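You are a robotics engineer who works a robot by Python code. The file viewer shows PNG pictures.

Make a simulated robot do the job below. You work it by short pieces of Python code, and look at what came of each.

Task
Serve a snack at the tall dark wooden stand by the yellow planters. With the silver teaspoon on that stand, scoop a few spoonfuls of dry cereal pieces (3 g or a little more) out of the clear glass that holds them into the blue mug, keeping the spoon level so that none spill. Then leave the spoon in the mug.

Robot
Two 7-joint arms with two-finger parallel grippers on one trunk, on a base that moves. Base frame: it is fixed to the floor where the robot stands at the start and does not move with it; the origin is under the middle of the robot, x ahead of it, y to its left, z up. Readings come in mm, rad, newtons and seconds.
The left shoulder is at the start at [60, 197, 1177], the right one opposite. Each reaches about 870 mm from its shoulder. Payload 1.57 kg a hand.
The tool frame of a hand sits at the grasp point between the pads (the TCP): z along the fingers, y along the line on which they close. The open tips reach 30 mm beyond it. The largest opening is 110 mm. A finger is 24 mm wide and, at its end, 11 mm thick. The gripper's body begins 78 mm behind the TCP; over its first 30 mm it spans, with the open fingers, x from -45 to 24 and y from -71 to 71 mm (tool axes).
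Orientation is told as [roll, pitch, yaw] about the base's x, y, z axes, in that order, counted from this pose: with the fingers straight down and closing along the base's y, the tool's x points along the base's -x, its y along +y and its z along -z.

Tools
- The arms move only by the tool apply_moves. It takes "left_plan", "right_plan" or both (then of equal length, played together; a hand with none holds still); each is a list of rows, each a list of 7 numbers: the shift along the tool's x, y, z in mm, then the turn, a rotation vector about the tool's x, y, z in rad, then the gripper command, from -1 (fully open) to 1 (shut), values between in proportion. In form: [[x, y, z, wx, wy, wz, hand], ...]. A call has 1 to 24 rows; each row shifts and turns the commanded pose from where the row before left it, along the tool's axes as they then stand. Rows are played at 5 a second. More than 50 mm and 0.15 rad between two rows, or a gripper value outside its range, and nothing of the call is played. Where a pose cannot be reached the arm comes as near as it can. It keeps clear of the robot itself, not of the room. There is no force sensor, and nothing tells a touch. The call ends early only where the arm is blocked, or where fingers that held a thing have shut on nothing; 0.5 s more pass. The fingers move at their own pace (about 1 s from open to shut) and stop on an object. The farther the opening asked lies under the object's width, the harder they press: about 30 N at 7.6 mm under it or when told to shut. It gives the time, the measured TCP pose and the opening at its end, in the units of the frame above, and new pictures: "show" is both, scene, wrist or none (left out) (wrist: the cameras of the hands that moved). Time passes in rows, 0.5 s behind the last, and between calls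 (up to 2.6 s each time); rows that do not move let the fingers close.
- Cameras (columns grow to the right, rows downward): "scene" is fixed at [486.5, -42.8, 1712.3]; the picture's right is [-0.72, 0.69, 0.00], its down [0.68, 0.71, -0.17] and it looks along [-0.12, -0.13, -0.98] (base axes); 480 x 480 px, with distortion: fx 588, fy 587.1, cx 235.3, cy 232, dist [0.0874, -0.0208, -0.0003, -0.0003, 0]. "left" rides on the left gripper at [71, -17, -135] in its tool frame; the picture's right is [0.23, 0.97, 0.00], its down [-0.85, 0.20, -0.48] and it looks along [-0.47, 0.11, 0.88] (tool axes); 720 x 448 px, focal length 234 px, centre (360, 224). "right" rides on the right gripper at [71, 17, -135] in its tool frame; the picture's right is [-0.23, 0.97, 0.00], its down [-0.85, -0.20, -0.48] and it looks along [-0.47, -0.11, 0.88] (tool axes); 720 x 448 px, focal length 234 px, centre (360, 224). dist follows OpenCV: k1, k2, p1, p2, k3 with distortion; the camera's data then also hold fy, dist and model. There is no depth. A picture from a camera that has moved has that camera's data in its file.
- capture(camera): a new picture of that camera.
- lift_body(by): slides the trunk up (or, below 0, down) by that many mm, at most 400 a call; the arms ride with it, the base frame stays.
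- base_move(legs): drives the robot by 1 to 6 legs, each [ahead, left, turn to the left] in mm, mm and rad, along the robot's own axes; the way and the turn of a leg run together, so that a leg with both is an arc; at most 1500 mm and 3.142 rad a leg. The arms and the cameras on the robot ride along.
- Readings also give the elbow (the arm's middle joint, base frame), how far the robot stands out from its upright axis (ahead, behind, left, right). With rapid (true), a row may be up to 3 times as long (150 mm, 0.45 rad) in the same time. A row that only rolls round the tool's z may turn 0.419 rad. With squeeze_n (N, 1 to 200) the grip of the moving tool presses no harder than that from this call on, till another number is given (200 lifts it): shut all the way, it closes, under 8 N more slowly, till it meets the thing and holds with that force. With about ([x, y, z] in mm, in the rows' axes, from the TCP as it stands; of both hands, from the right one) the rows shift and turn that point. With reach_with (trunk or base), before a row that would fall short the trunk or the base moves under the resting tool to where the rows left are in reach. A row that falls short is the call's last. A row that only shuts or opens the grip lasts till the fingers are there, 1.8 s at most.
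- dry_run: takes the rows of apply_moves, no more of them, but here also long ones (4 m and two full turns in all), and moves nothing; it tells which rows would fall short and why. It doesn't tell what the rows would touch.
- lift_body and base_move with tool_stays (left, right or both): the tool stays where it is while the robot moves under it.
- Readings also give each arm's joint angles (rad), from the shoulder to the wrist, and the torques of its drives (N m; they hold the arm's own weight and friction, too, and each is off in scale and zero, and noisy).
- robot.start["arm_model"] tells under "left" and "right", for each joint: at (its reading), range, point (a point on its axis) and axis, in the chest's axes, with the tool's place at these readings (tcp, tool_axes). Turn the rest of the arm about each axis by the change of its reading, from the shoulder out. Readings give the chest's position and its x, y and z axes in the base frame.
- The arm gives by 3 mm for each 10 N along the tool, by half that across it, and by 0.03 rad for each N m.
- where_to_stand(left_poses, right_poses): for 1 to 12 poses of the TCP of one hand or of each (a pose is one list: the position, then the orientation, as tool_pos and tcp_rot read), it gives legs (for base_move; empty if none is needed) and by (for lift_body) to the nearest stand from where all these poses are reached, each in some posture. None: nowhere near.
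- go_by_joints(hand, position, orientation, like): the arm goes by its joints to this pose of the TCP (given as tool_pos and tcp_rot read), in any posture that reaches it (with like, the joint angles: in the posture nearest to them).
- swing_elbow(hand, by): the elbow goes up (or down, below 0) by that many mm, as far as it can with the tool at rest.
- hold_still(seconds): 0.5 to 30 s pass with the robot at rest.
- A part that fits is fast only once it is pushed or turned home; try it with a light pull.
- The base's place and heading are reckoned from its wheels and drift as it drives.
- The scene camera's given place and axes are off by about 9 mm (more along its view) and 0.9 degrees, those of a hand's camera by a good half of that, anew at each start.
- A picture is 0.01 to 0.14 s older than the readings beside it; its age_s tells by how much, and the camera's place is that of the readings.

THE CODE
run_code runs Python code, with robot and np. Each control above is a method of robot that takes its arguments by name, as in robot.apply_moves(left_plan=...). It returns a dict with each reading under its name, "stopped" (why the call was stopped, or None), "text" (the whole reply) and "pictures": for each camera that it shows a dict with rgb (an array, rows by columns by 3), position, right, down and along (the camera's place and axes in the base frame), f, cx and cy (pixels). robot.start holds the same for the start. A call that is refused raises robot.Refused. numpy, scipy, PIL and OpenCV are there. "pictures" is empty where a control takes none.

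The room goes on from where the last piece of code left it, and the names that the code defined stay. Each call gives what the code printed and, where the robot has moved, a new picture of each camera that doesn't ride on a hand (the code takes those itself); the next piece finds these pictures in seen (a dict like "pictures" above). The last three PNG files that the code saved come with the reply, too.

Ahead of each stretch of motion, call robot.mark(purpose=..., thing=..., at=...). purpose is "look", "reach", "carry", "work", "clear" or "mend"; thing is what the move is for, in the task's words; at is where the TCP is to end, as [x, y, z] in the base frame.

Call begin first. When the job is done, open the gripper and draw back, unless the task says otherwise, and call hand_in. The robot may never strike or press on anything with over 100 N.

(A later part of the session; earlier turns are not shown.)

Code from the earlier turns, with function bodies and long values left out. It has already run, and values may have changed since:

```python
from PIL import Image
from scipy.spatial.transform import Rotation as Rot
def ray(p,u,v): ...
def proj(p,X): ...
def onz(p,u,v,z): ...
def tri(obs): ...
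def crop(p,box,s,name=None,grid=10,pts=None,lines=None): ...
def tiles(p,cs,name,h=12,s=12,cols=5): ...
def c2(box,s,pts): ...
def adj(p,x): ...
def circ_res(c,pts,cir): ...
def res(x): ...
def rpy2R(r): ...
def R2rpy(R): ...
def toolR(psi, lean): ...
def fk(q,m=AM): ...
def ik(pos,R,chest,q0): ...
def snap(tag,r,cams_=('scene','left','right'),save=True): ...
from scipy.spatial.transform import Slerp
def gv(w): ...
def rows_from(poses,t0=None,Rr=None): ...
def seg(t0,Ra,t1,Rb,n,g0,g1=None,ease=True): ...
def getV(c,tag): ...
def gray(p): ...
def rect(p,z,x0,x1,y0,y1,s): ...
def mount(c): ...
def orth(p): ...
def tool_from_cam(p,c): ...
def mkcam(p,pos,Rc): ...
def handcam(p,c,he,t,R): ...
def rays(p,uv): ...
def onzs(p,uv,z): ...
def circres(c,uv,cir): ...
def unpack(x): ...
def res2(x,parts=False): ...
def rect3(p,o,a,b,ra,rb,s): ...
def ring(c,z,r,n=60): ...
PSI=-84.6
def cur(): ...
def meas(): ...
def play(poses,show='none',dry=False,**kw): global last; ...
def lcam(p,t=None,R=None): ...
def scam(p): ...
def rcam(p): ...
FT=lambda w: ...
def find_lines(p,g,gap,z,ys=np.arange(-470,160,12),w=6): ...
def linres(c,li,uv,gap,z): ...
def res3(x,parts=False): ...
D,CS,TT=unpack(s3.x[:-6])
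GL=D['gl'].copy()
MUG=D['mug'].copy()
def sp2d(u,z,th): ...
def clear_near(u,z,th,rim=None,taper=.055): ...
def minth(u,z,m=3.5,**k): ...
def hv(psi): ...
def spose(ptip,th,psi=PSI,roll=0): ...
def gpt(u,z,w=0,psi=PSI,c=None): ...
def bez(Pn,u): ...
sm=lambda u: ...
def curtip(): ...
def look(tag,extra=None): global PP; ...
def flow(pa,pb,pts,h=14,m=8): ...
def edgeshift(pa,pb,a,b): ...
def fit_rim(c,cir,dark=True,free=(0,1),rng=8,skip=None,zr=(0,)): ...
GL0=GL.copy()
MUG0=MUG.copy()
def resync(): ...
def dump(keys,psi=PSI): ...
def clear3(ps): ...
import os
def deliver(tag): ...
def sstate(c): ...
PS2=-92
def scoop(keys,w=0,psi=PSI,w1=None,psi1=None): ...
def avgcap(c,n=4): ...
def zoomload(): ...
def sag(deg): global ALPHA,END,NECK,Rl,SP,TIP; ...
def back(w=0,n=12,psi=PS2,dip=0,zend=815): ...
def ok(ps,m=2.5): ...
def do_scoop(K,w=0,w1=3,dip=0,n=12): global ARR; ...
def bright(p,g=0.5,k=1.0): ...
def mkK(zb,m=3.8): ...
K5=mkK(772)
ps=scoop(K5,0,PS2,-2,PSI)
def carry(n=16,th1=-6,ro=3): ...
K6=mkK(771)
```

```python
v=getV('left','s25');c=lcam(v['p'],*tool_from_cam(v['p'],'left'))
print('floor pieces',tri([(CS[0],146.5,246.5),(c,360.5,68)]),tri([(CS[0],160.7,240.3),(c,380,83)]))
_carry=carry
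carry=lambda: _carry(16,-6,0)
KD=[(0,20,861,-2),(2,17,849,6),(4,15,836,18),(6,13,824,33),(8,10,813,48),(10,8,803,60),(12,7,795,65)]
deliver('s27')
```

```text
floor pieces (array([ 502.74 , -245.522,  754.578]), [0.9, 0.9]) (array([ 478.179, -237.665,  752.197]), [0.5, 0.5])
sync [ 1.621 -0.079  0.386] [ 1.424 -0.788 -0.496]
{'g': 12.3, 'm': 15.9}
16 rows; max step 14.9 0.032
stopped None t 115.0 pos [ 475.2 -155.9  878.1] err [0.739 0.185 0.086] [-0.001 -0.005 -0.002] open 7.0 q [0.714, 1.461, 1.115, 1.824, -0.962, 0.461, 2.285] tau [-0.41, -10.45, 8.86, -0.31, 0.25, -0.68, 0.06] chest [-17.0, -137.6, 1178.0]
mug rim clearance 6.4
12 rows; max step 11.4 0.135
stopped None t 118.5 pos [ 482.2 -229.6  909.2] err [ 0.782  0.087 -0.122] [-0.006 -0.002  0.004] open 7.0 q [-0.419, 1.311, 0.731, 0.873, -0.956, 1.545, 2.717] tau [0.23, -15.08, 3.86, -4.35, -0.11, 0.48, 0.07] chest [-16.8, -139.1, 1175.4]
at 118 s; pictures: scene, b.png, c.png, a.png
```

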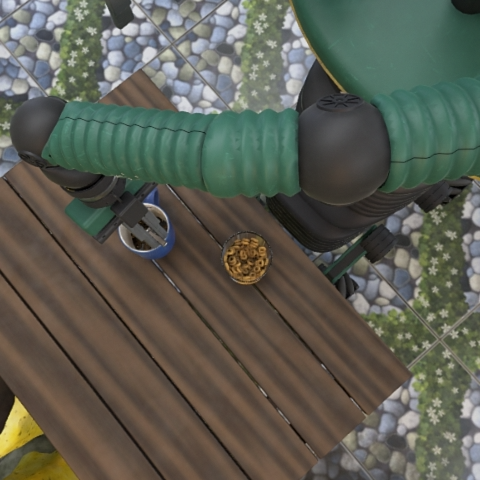

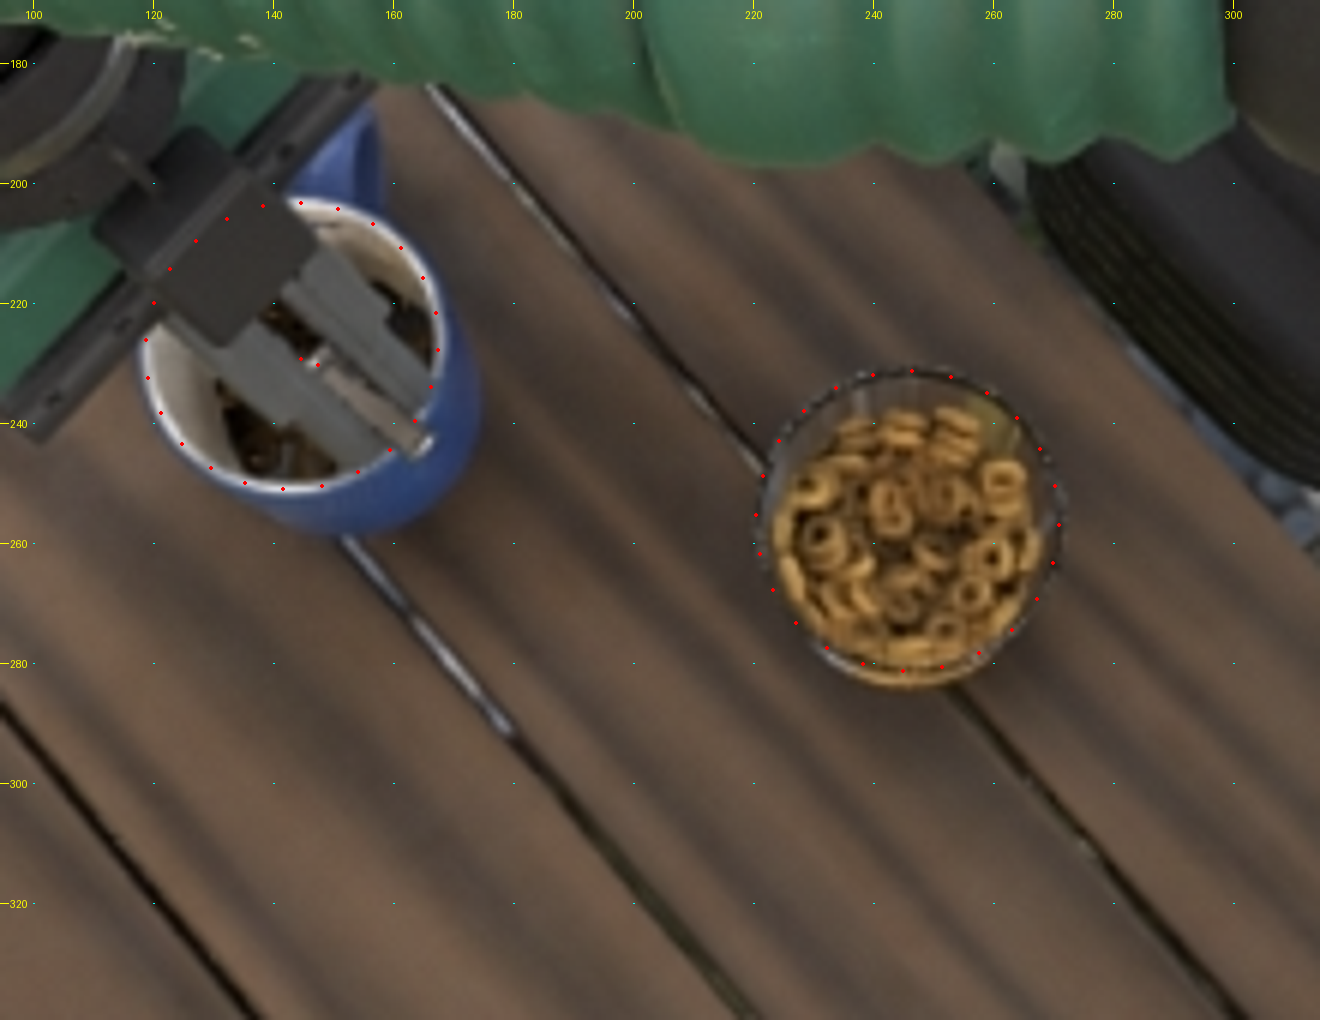

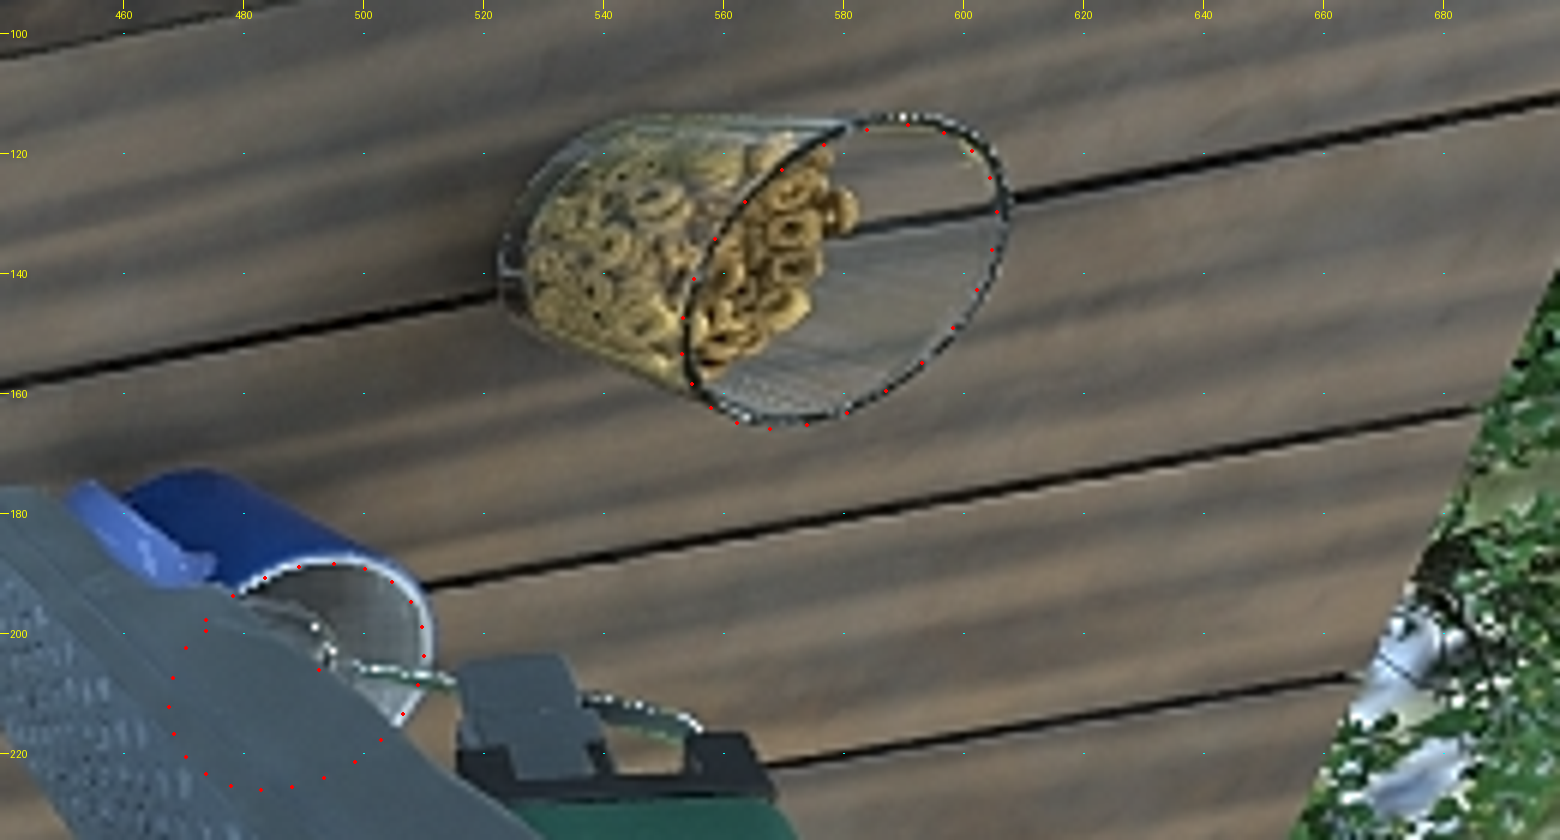

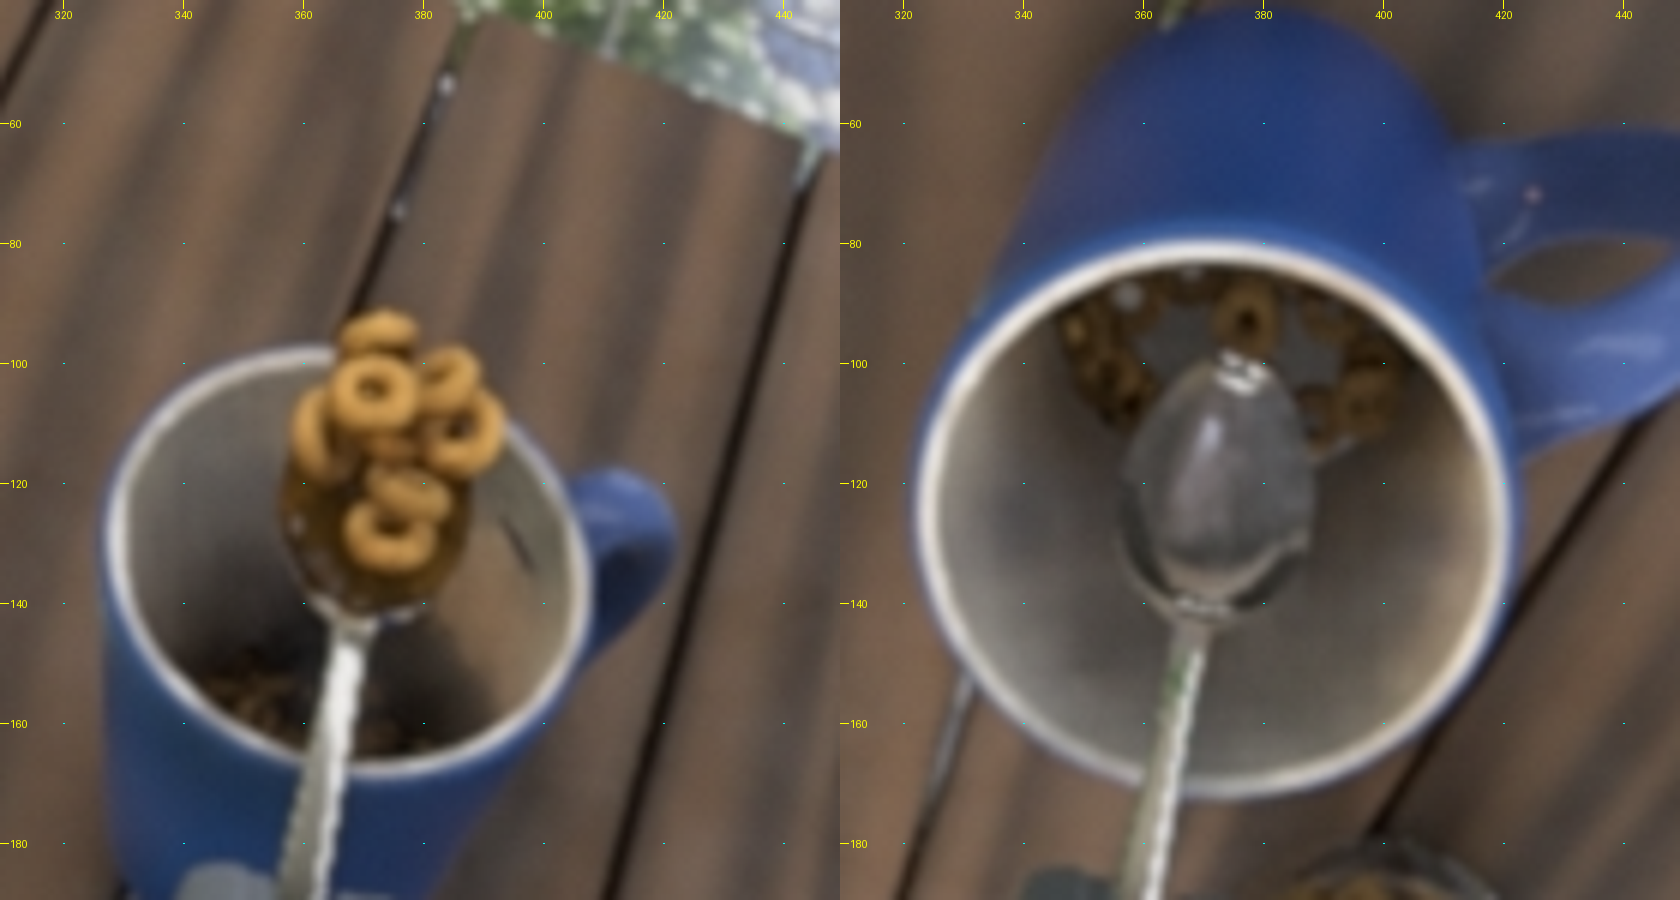

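```python
resync();sag(0.4)
FM=fit_rim(lcam(PP['left']),MUG,False,rng=4,zr=range(-3,4));print(FM)
def fclear(t,R,w):
    Q=(ring(MUG,MUG[2]-1,MUG[3],360)-t)@R
    d=np.c_[np.abs(Q[:,0])-12,np.abs(np.abs(Q[:,1])-(w/2+5.5))-5.5,Q[:,2]-30]
    d2=np.c_[np.abs(Q[:,0])-12,np.abs(np.abs(Q[:,1])-(w/2+9))-9,Q[:,2]+5]
    f=lambda d:np.linalg.norm(np.maximum(d,0),axis=1)+np.minimum(d.max(1),0)
    return round(float(min(f(d).min(),f(d2).min())-1.8),1)
for z in (760,763,766):
  for u in (0,5,10,15):
    out=[]
    for th in (60,63,66,69):
        t,R,_=spose(gpt(u,z,c=MUG),th);out.append((th,round(float(clear_near(u,z,th,MUG,.02)),1),fclear(t,R,7),fclear(t,R,20)))
    print(z,u,out)
```

```text
sync [ 0.782  0.087 -0.122] [ 0.138 -1.815  0.68 ]
[ 2.87 -0.    1.2  -3.  ]
760 0 [(60, -9.2, -0.8, 0.2), (63, -6.1, -0.4, -0.4), (66, -3.1, 2.7, 1.3), (69, 0.4, 6.0, 4.2)]
760 5 [(60, -6.7, -1.9, -2.1), (63, -3.4, 1.3, -0.0), (66, 0.1, 4.7, 3.1), (69, 4.5, 8.3, 6.3)]
760 10 [(60, -3.9, -0.4, -1.5), (63, -0.6, 3.1, 1.7), (66, 3.9, 6.8, 5.1), (69, 8.7, 10.5, 8.4)]
760 15 [(60, -1.4, 1.2, -0.0), (63, 2.9, 4.9, 3.5), (66, 7.9, 8.8, 7.0), (69, 12.9, 12.8, 10.5)]
763 0 [(60, -7.7, 1.0, 1.6), (63, -4.7, 2.6, 2.6), (66, -1.8, 5.4, 4.3), (69, 1.9, 8.6, 6.7)]
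763 5 [(60, -5.3, 0.8, 0.7), (63, -2.1, 4.1, 2.8), (66, 1.5, 7.4, 5.7), (69, 6.1, 10.9, 8.8)]
763 10 [(60, -2.4, 2.4, 1.2), (63, 0.9, 5.9, 4.4), (66, 5.6, 9.4, 7.7), (69, 10.3, 13.1, 10.9)]
763 15 [(60, 0.0, 4.0, 2.7), (63, 4.8, 7.7, 6.2), (66, 9.7, 11.5, 9.6), (69, 14.5, 15.3, 12.9)]
766 0 [(60, -6.3, 3.9, 4.2), (63, -3.3, 5.6, 5.6), (66, -0.5, 8.1, 7.3), (69, 3.5, 11.2, 9.4)]
766 5 [(60, -4.0, 3.8, 3.7), (63, -0.8, 6.8, 5.7), (66, 3.3, 10.1, 8.3), (69, 7.7, 13.4, 11.2)]
766 10 [(60, -1.0, 5.2, 4.0), (63, 2.7, 8.6, 7.1), (66, 7.3, 12.1, 10.2), (69, 11.9, 15.7, 13.2)]
766 15 [(60, 1.9, 6.8, 5.5), (63, 6.7, 10.4, 8.8), (66, 11.4, 14.1, 12.1), (69, 16.1, 17.9, 15.2)]
at 118 s; pictures: none, as the robot has not moved
```

```python
t,R,_=spose(gpt(9,761,c=MUG),65.5)
ps=seg(*cur(),t,R,6,1)+[(t,R,gv(19))]
ok(ps,1)
robot.mark(purpose='carry',thing='silver teaspoon into the blue mug',at=[float(v) for v in t])
r=play(ps);look('s28');crop(PP['left'],(290,90,450,260),6,'a.png',grid=20)
```

```text
{'g': 82.5, 'm': 2.6}
7 rows; max step 6.9 0.001
stopped None t 120.5 pos [ 482.5 -232.1  876.9] err [0.813 0.433 1.188] [0.001 0.007 0.006] open 19.1 q [-0.456, 1.393, 0.702, 0.792, -0.958, 1.524, 2.698] tau [-0.62, -14.55, 3.45, -4.68, -0.11, 0.57, 0.0] chest [-16.8, -139.2, 1175.4]
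at 121 s; pictures: scene, b.png, c.png, a.png
```

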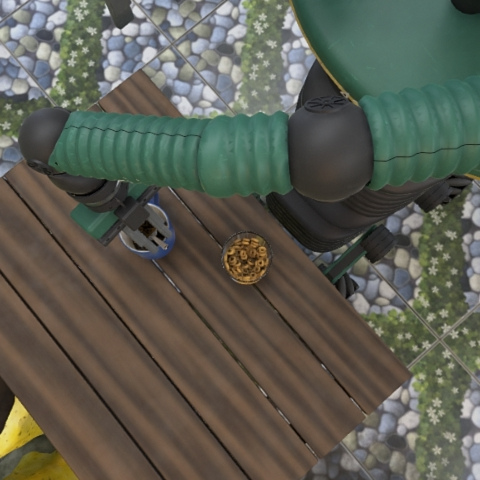

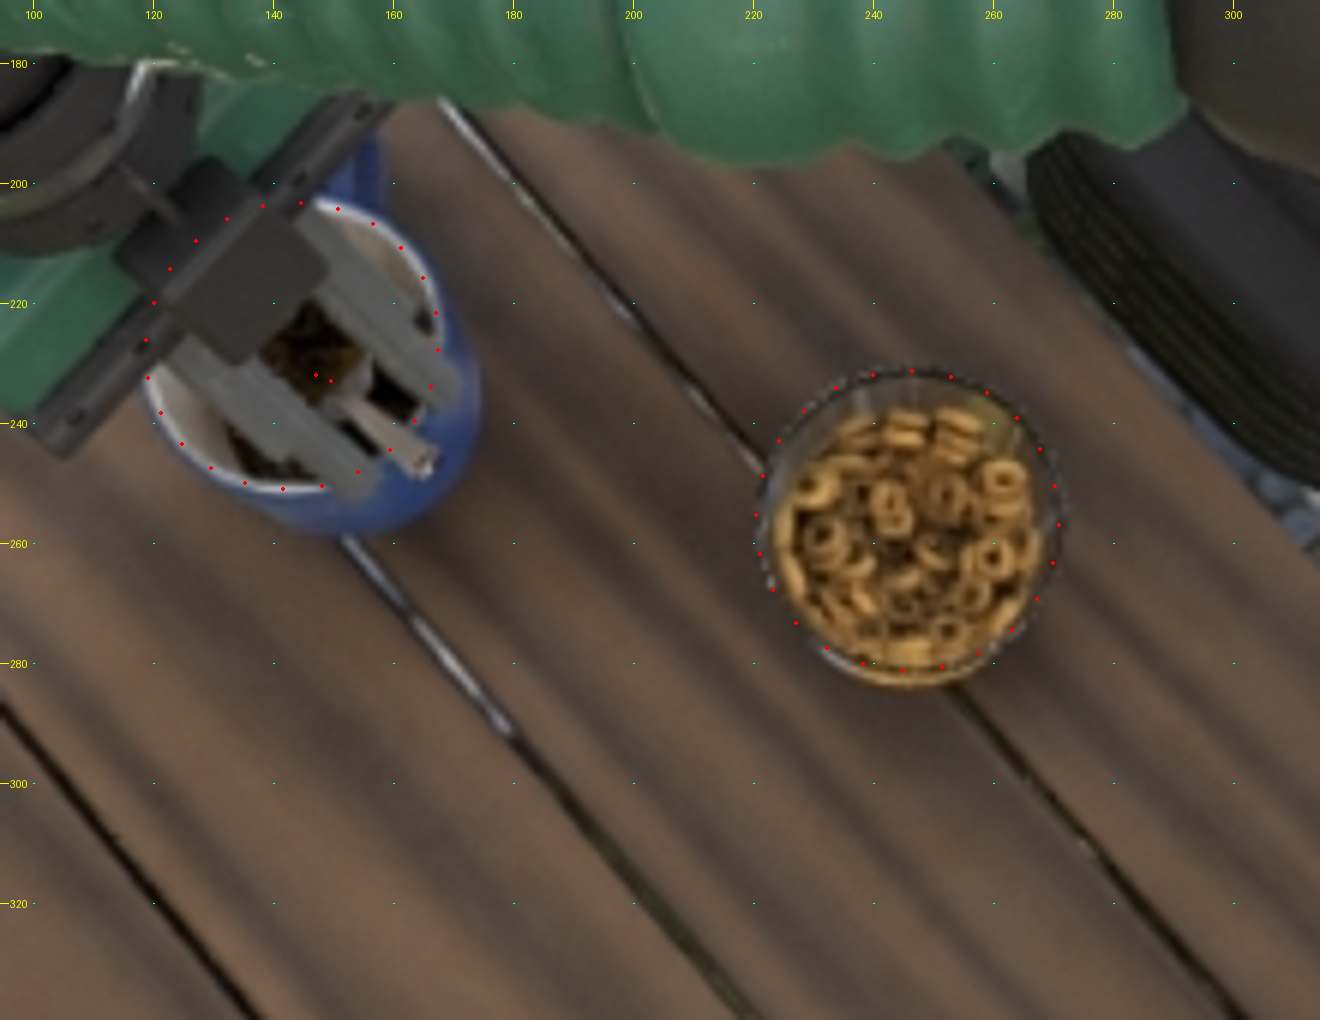

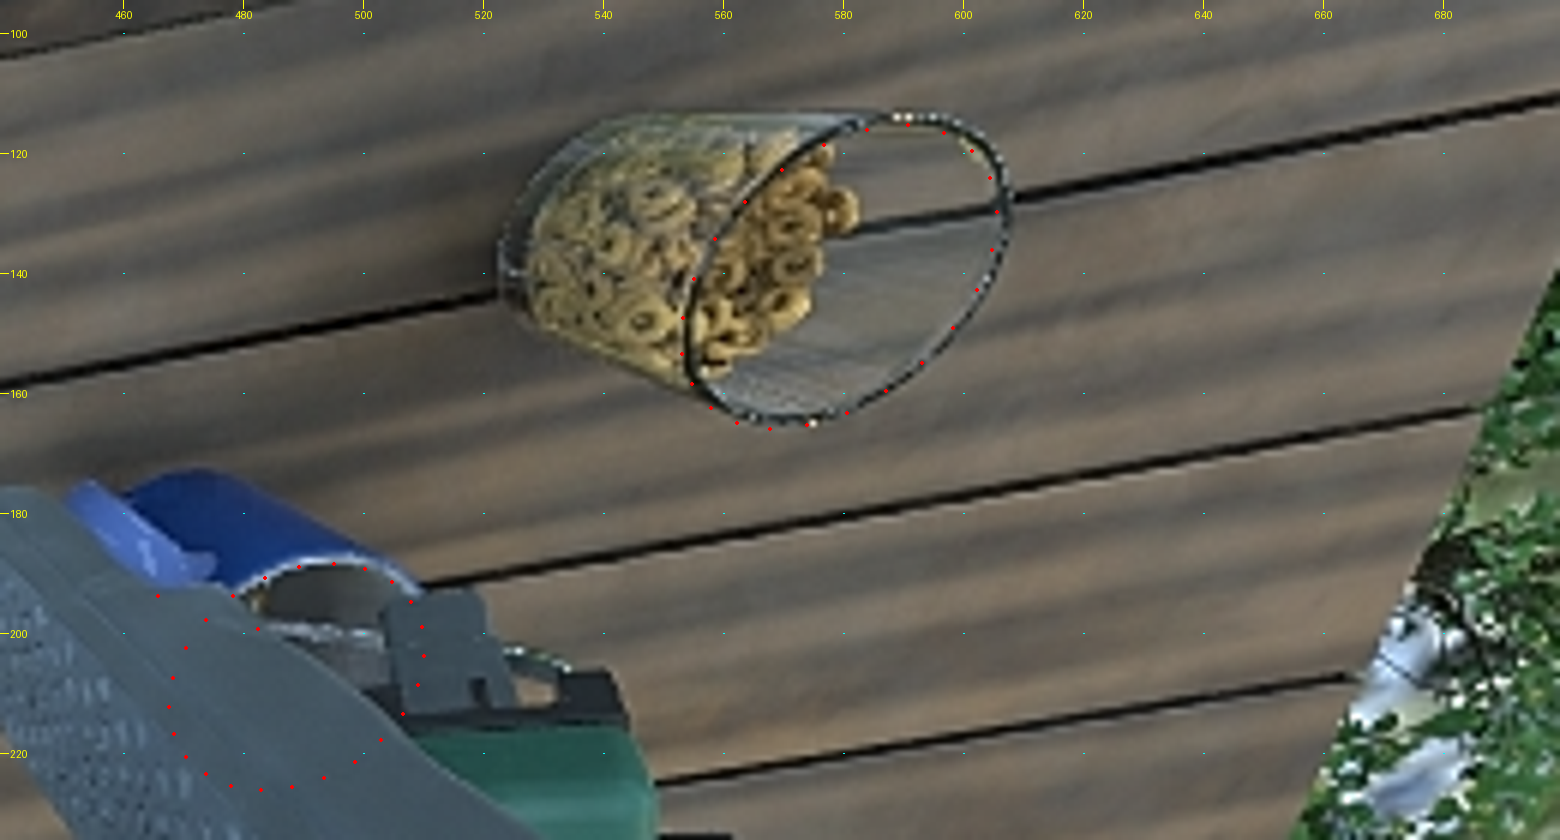

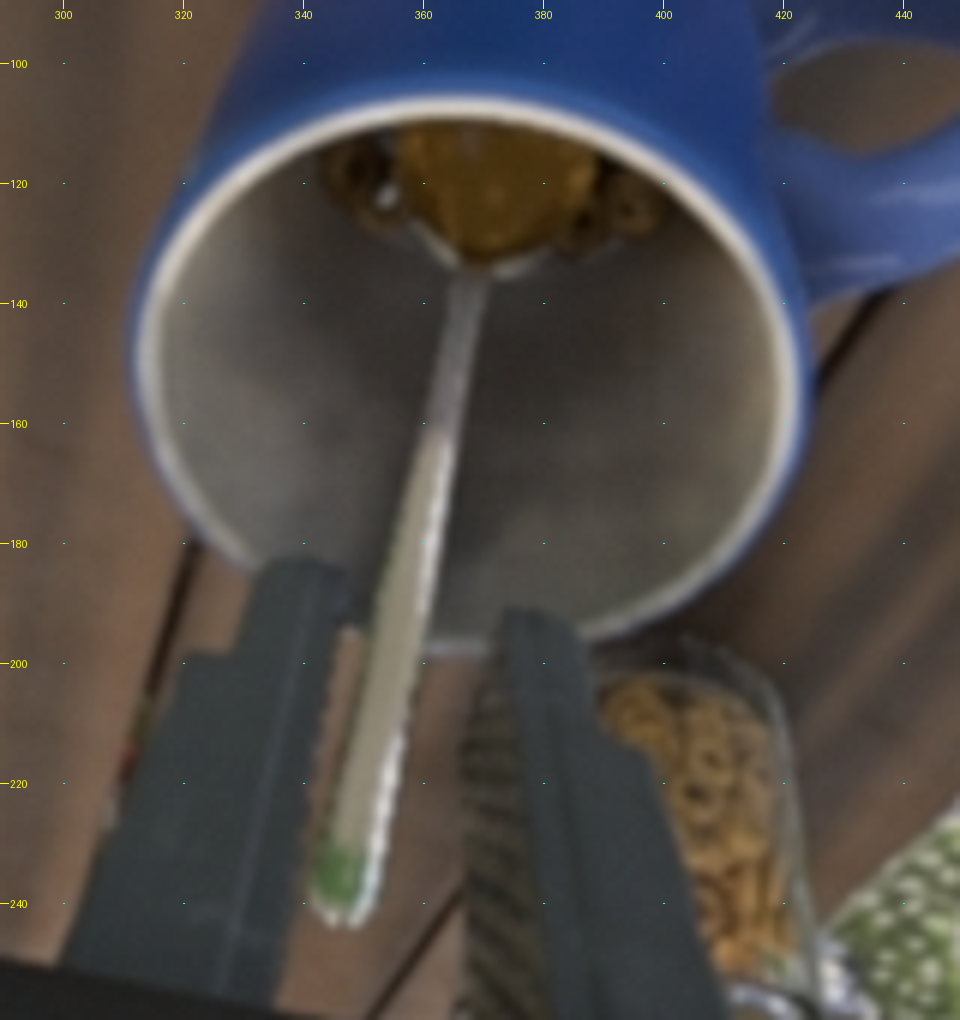

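```python
t0,Ra=cur();t1=np.array([420,-60,1030.]);Rb=toolR(PSI-10,5);sl=Slerp([0,1],Rot.from_matrix([Ra,Rb]));ps=[];n=12
for i in range(1,n+1):
    u=i/n;ue=min(1,.3*u+.7*sm(u));p=bez([t0,t0+[0,-6,70],t0+[0,-4,150],t1+[10,-40,0],t1],ue)
    a=np.clip((ue-.2)/.8,0,1);w=np.interp(p[2]-t0[2],[10,100],[19,110])
    ps.append((p,sl(min(1,sm(a))).as_matrix(),gv(w)))
print(np.array([[*p,g] for p,_,g in ps]).round(1))
txt=robot.dry_run(left_plan=rows_from(ps))['text'];assert 'every row' in txt,txt
robot.mark(purpose='clear',thing='silver teaspoon in the blue mug',at=[float(v) for v in t1])
r=play(ps)
sc=avgcap('scene',6);rc=avgcap('right');lc=avgcap('left')
im=Image.new('RGB',(1800,960));im.paste(Image.fromarray(sc['rgb']).resize((960,960),Image.LANCZOS),(0,0));im.paste(crop(bright(sc,.6,1.3),(110,190,180,270),12,grid=0),(960,0));im.save('a.png')
Image.fromarray(rc['rgb']).resize((1440,896),Image.LANCZOS).save('b.png');Image.fromarray(lc['rgb']).resize((1440,896),Image.LANCZOS).save('c.png')
print('mug',fit_rim(scam(sc),MUG0,False),'glass',fit_rim(rcam(rc),GL0,rng=9))
```

```text
[[ 481.7 -233.4  886.6    0.6]
 [ 481.5 -234.   904.5    0.3]
 [ 480.6 -232.6  927.4   -0.1]
 [ 478.  -226.4  952.6   -0.6]
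 [ 472.9 -213.1  977.    -1. ]
 [ 464.9 -191.6  997.7   -1. ]
 [ 454.7 -163.5 1013.    -1. ]
 [ 443.7 -132.6 1022.6   -1. ]
 [ 433.7 -103.8 1027.5   -1. ]
 [ 426.3  -81.4 1029.4   -1. ]
 [ 421.9  -67.  1029.9   -1. ]
 [ 420.   -60.  1030.    -1. ]]
12 rows; max step 34.2 0.11
stopped None t 124.0 pos [ 420.5  -58.6 1030.1] err [0.5 1.4 0.1] [-0.001 -0.001 -0.002] open 109.8 q [0.684, 0.696, 1.216, 1.965, -0.698, 0.986, 2.34] tau [-0.89, -7.53, 5.0, -4.9, 0.07, 0.04, 0.06] chest [-16.7, -139.0, 1176.0]
mug [ 2.76 -3.    3.8   0.  ] glass [ 1.81 -5.4   5.    0.  ]
at 124 s; pictures: scene, a.png, b.png, c.png
```

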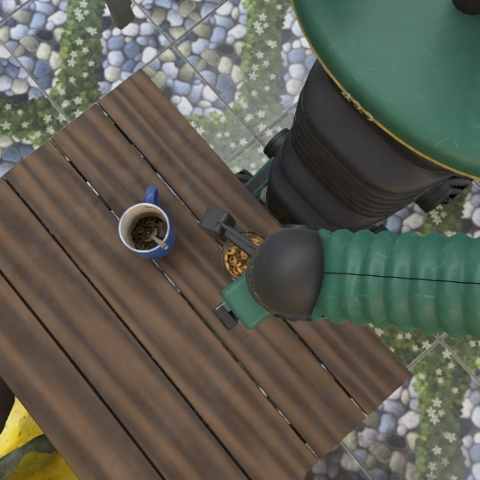

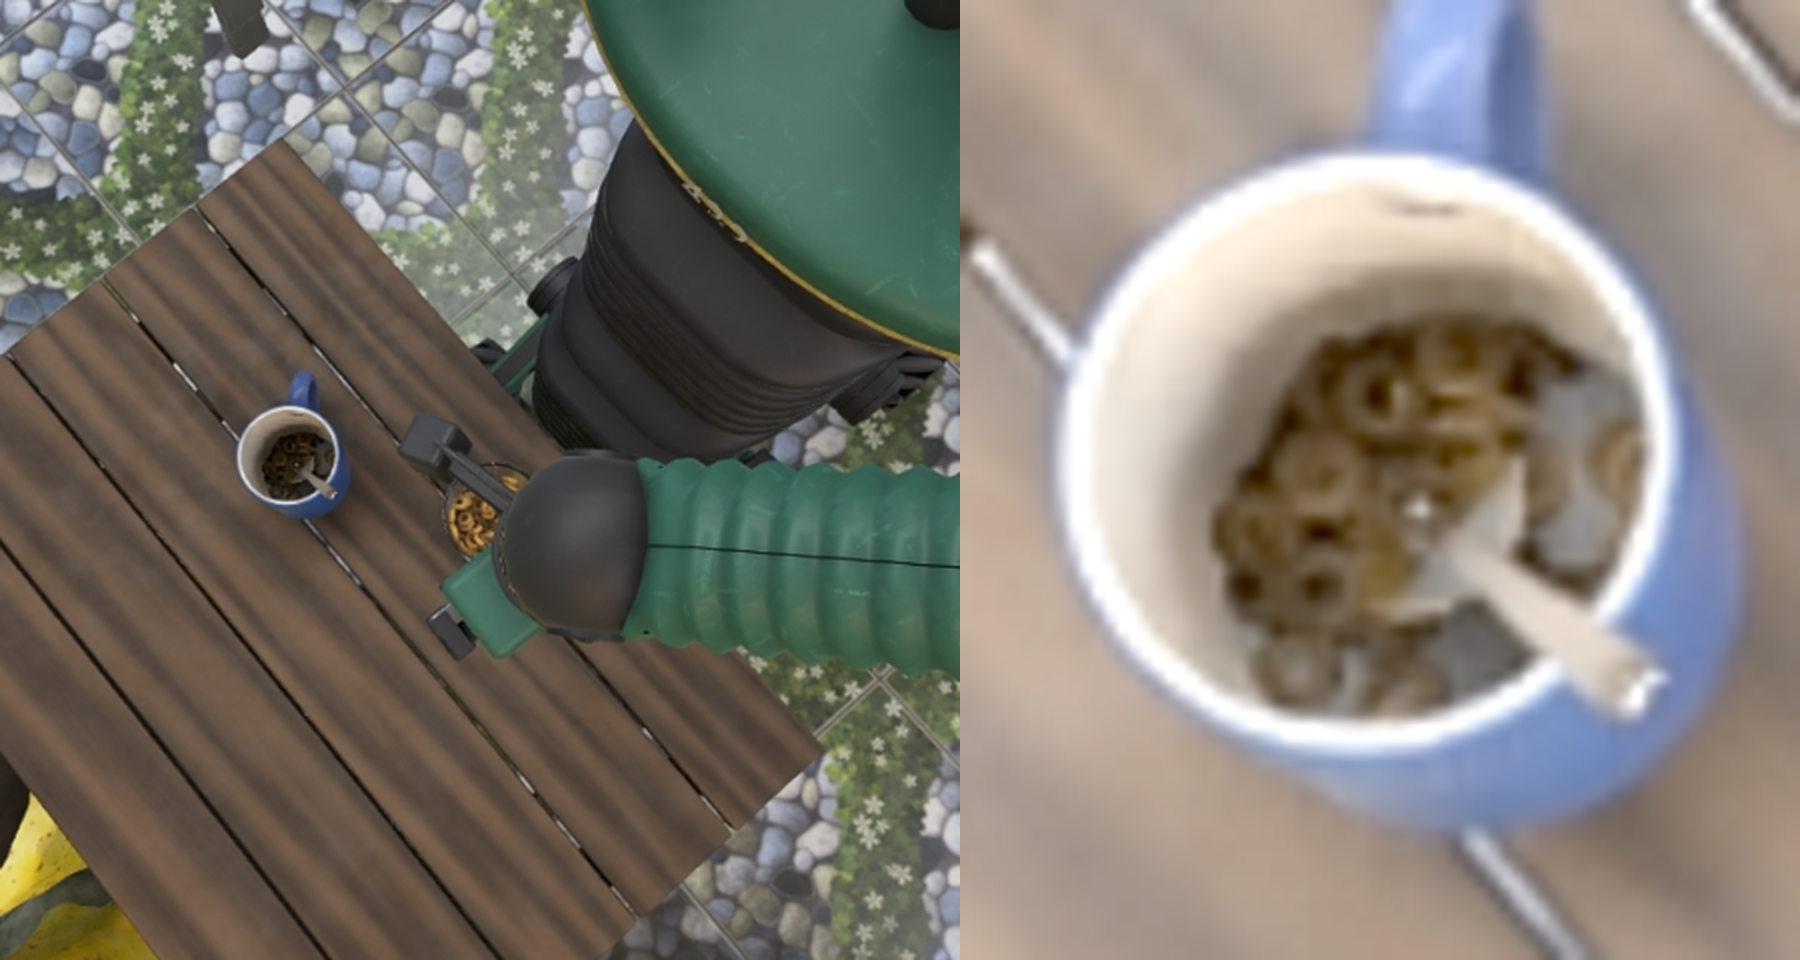

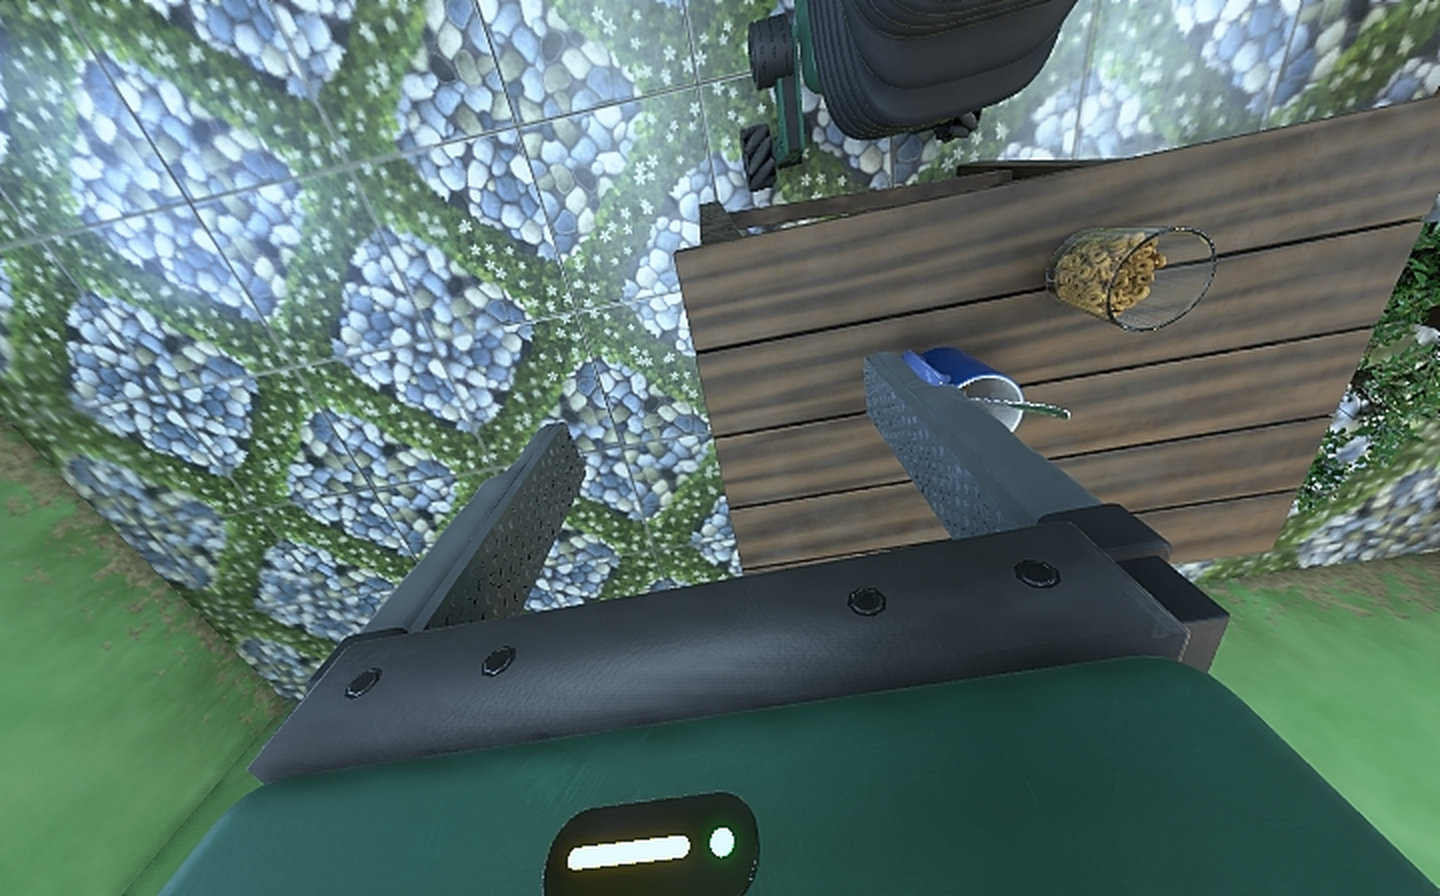

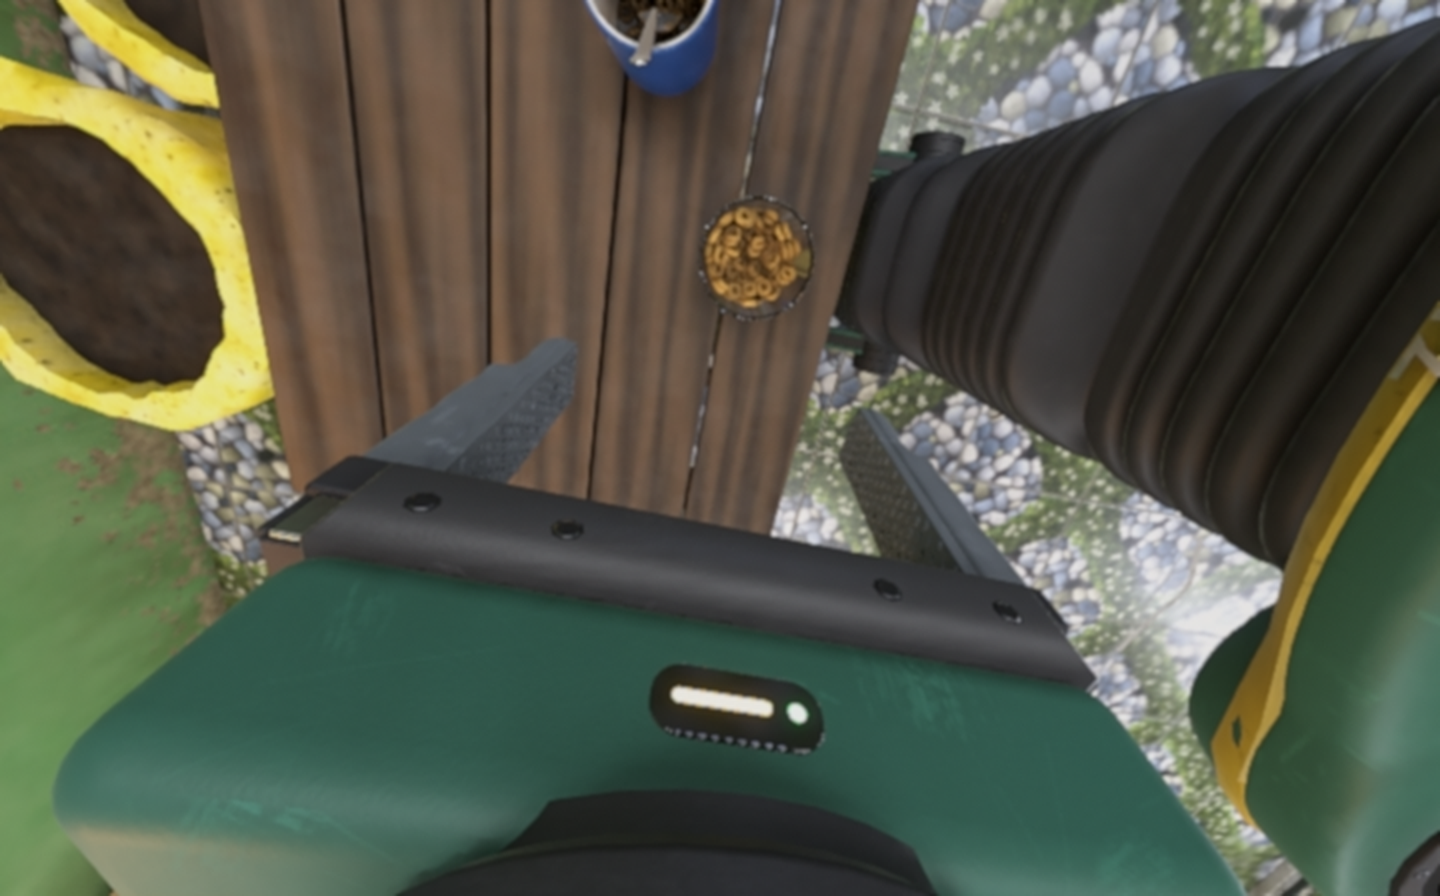

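Request:
hand_in()

```text
Handed in.
```

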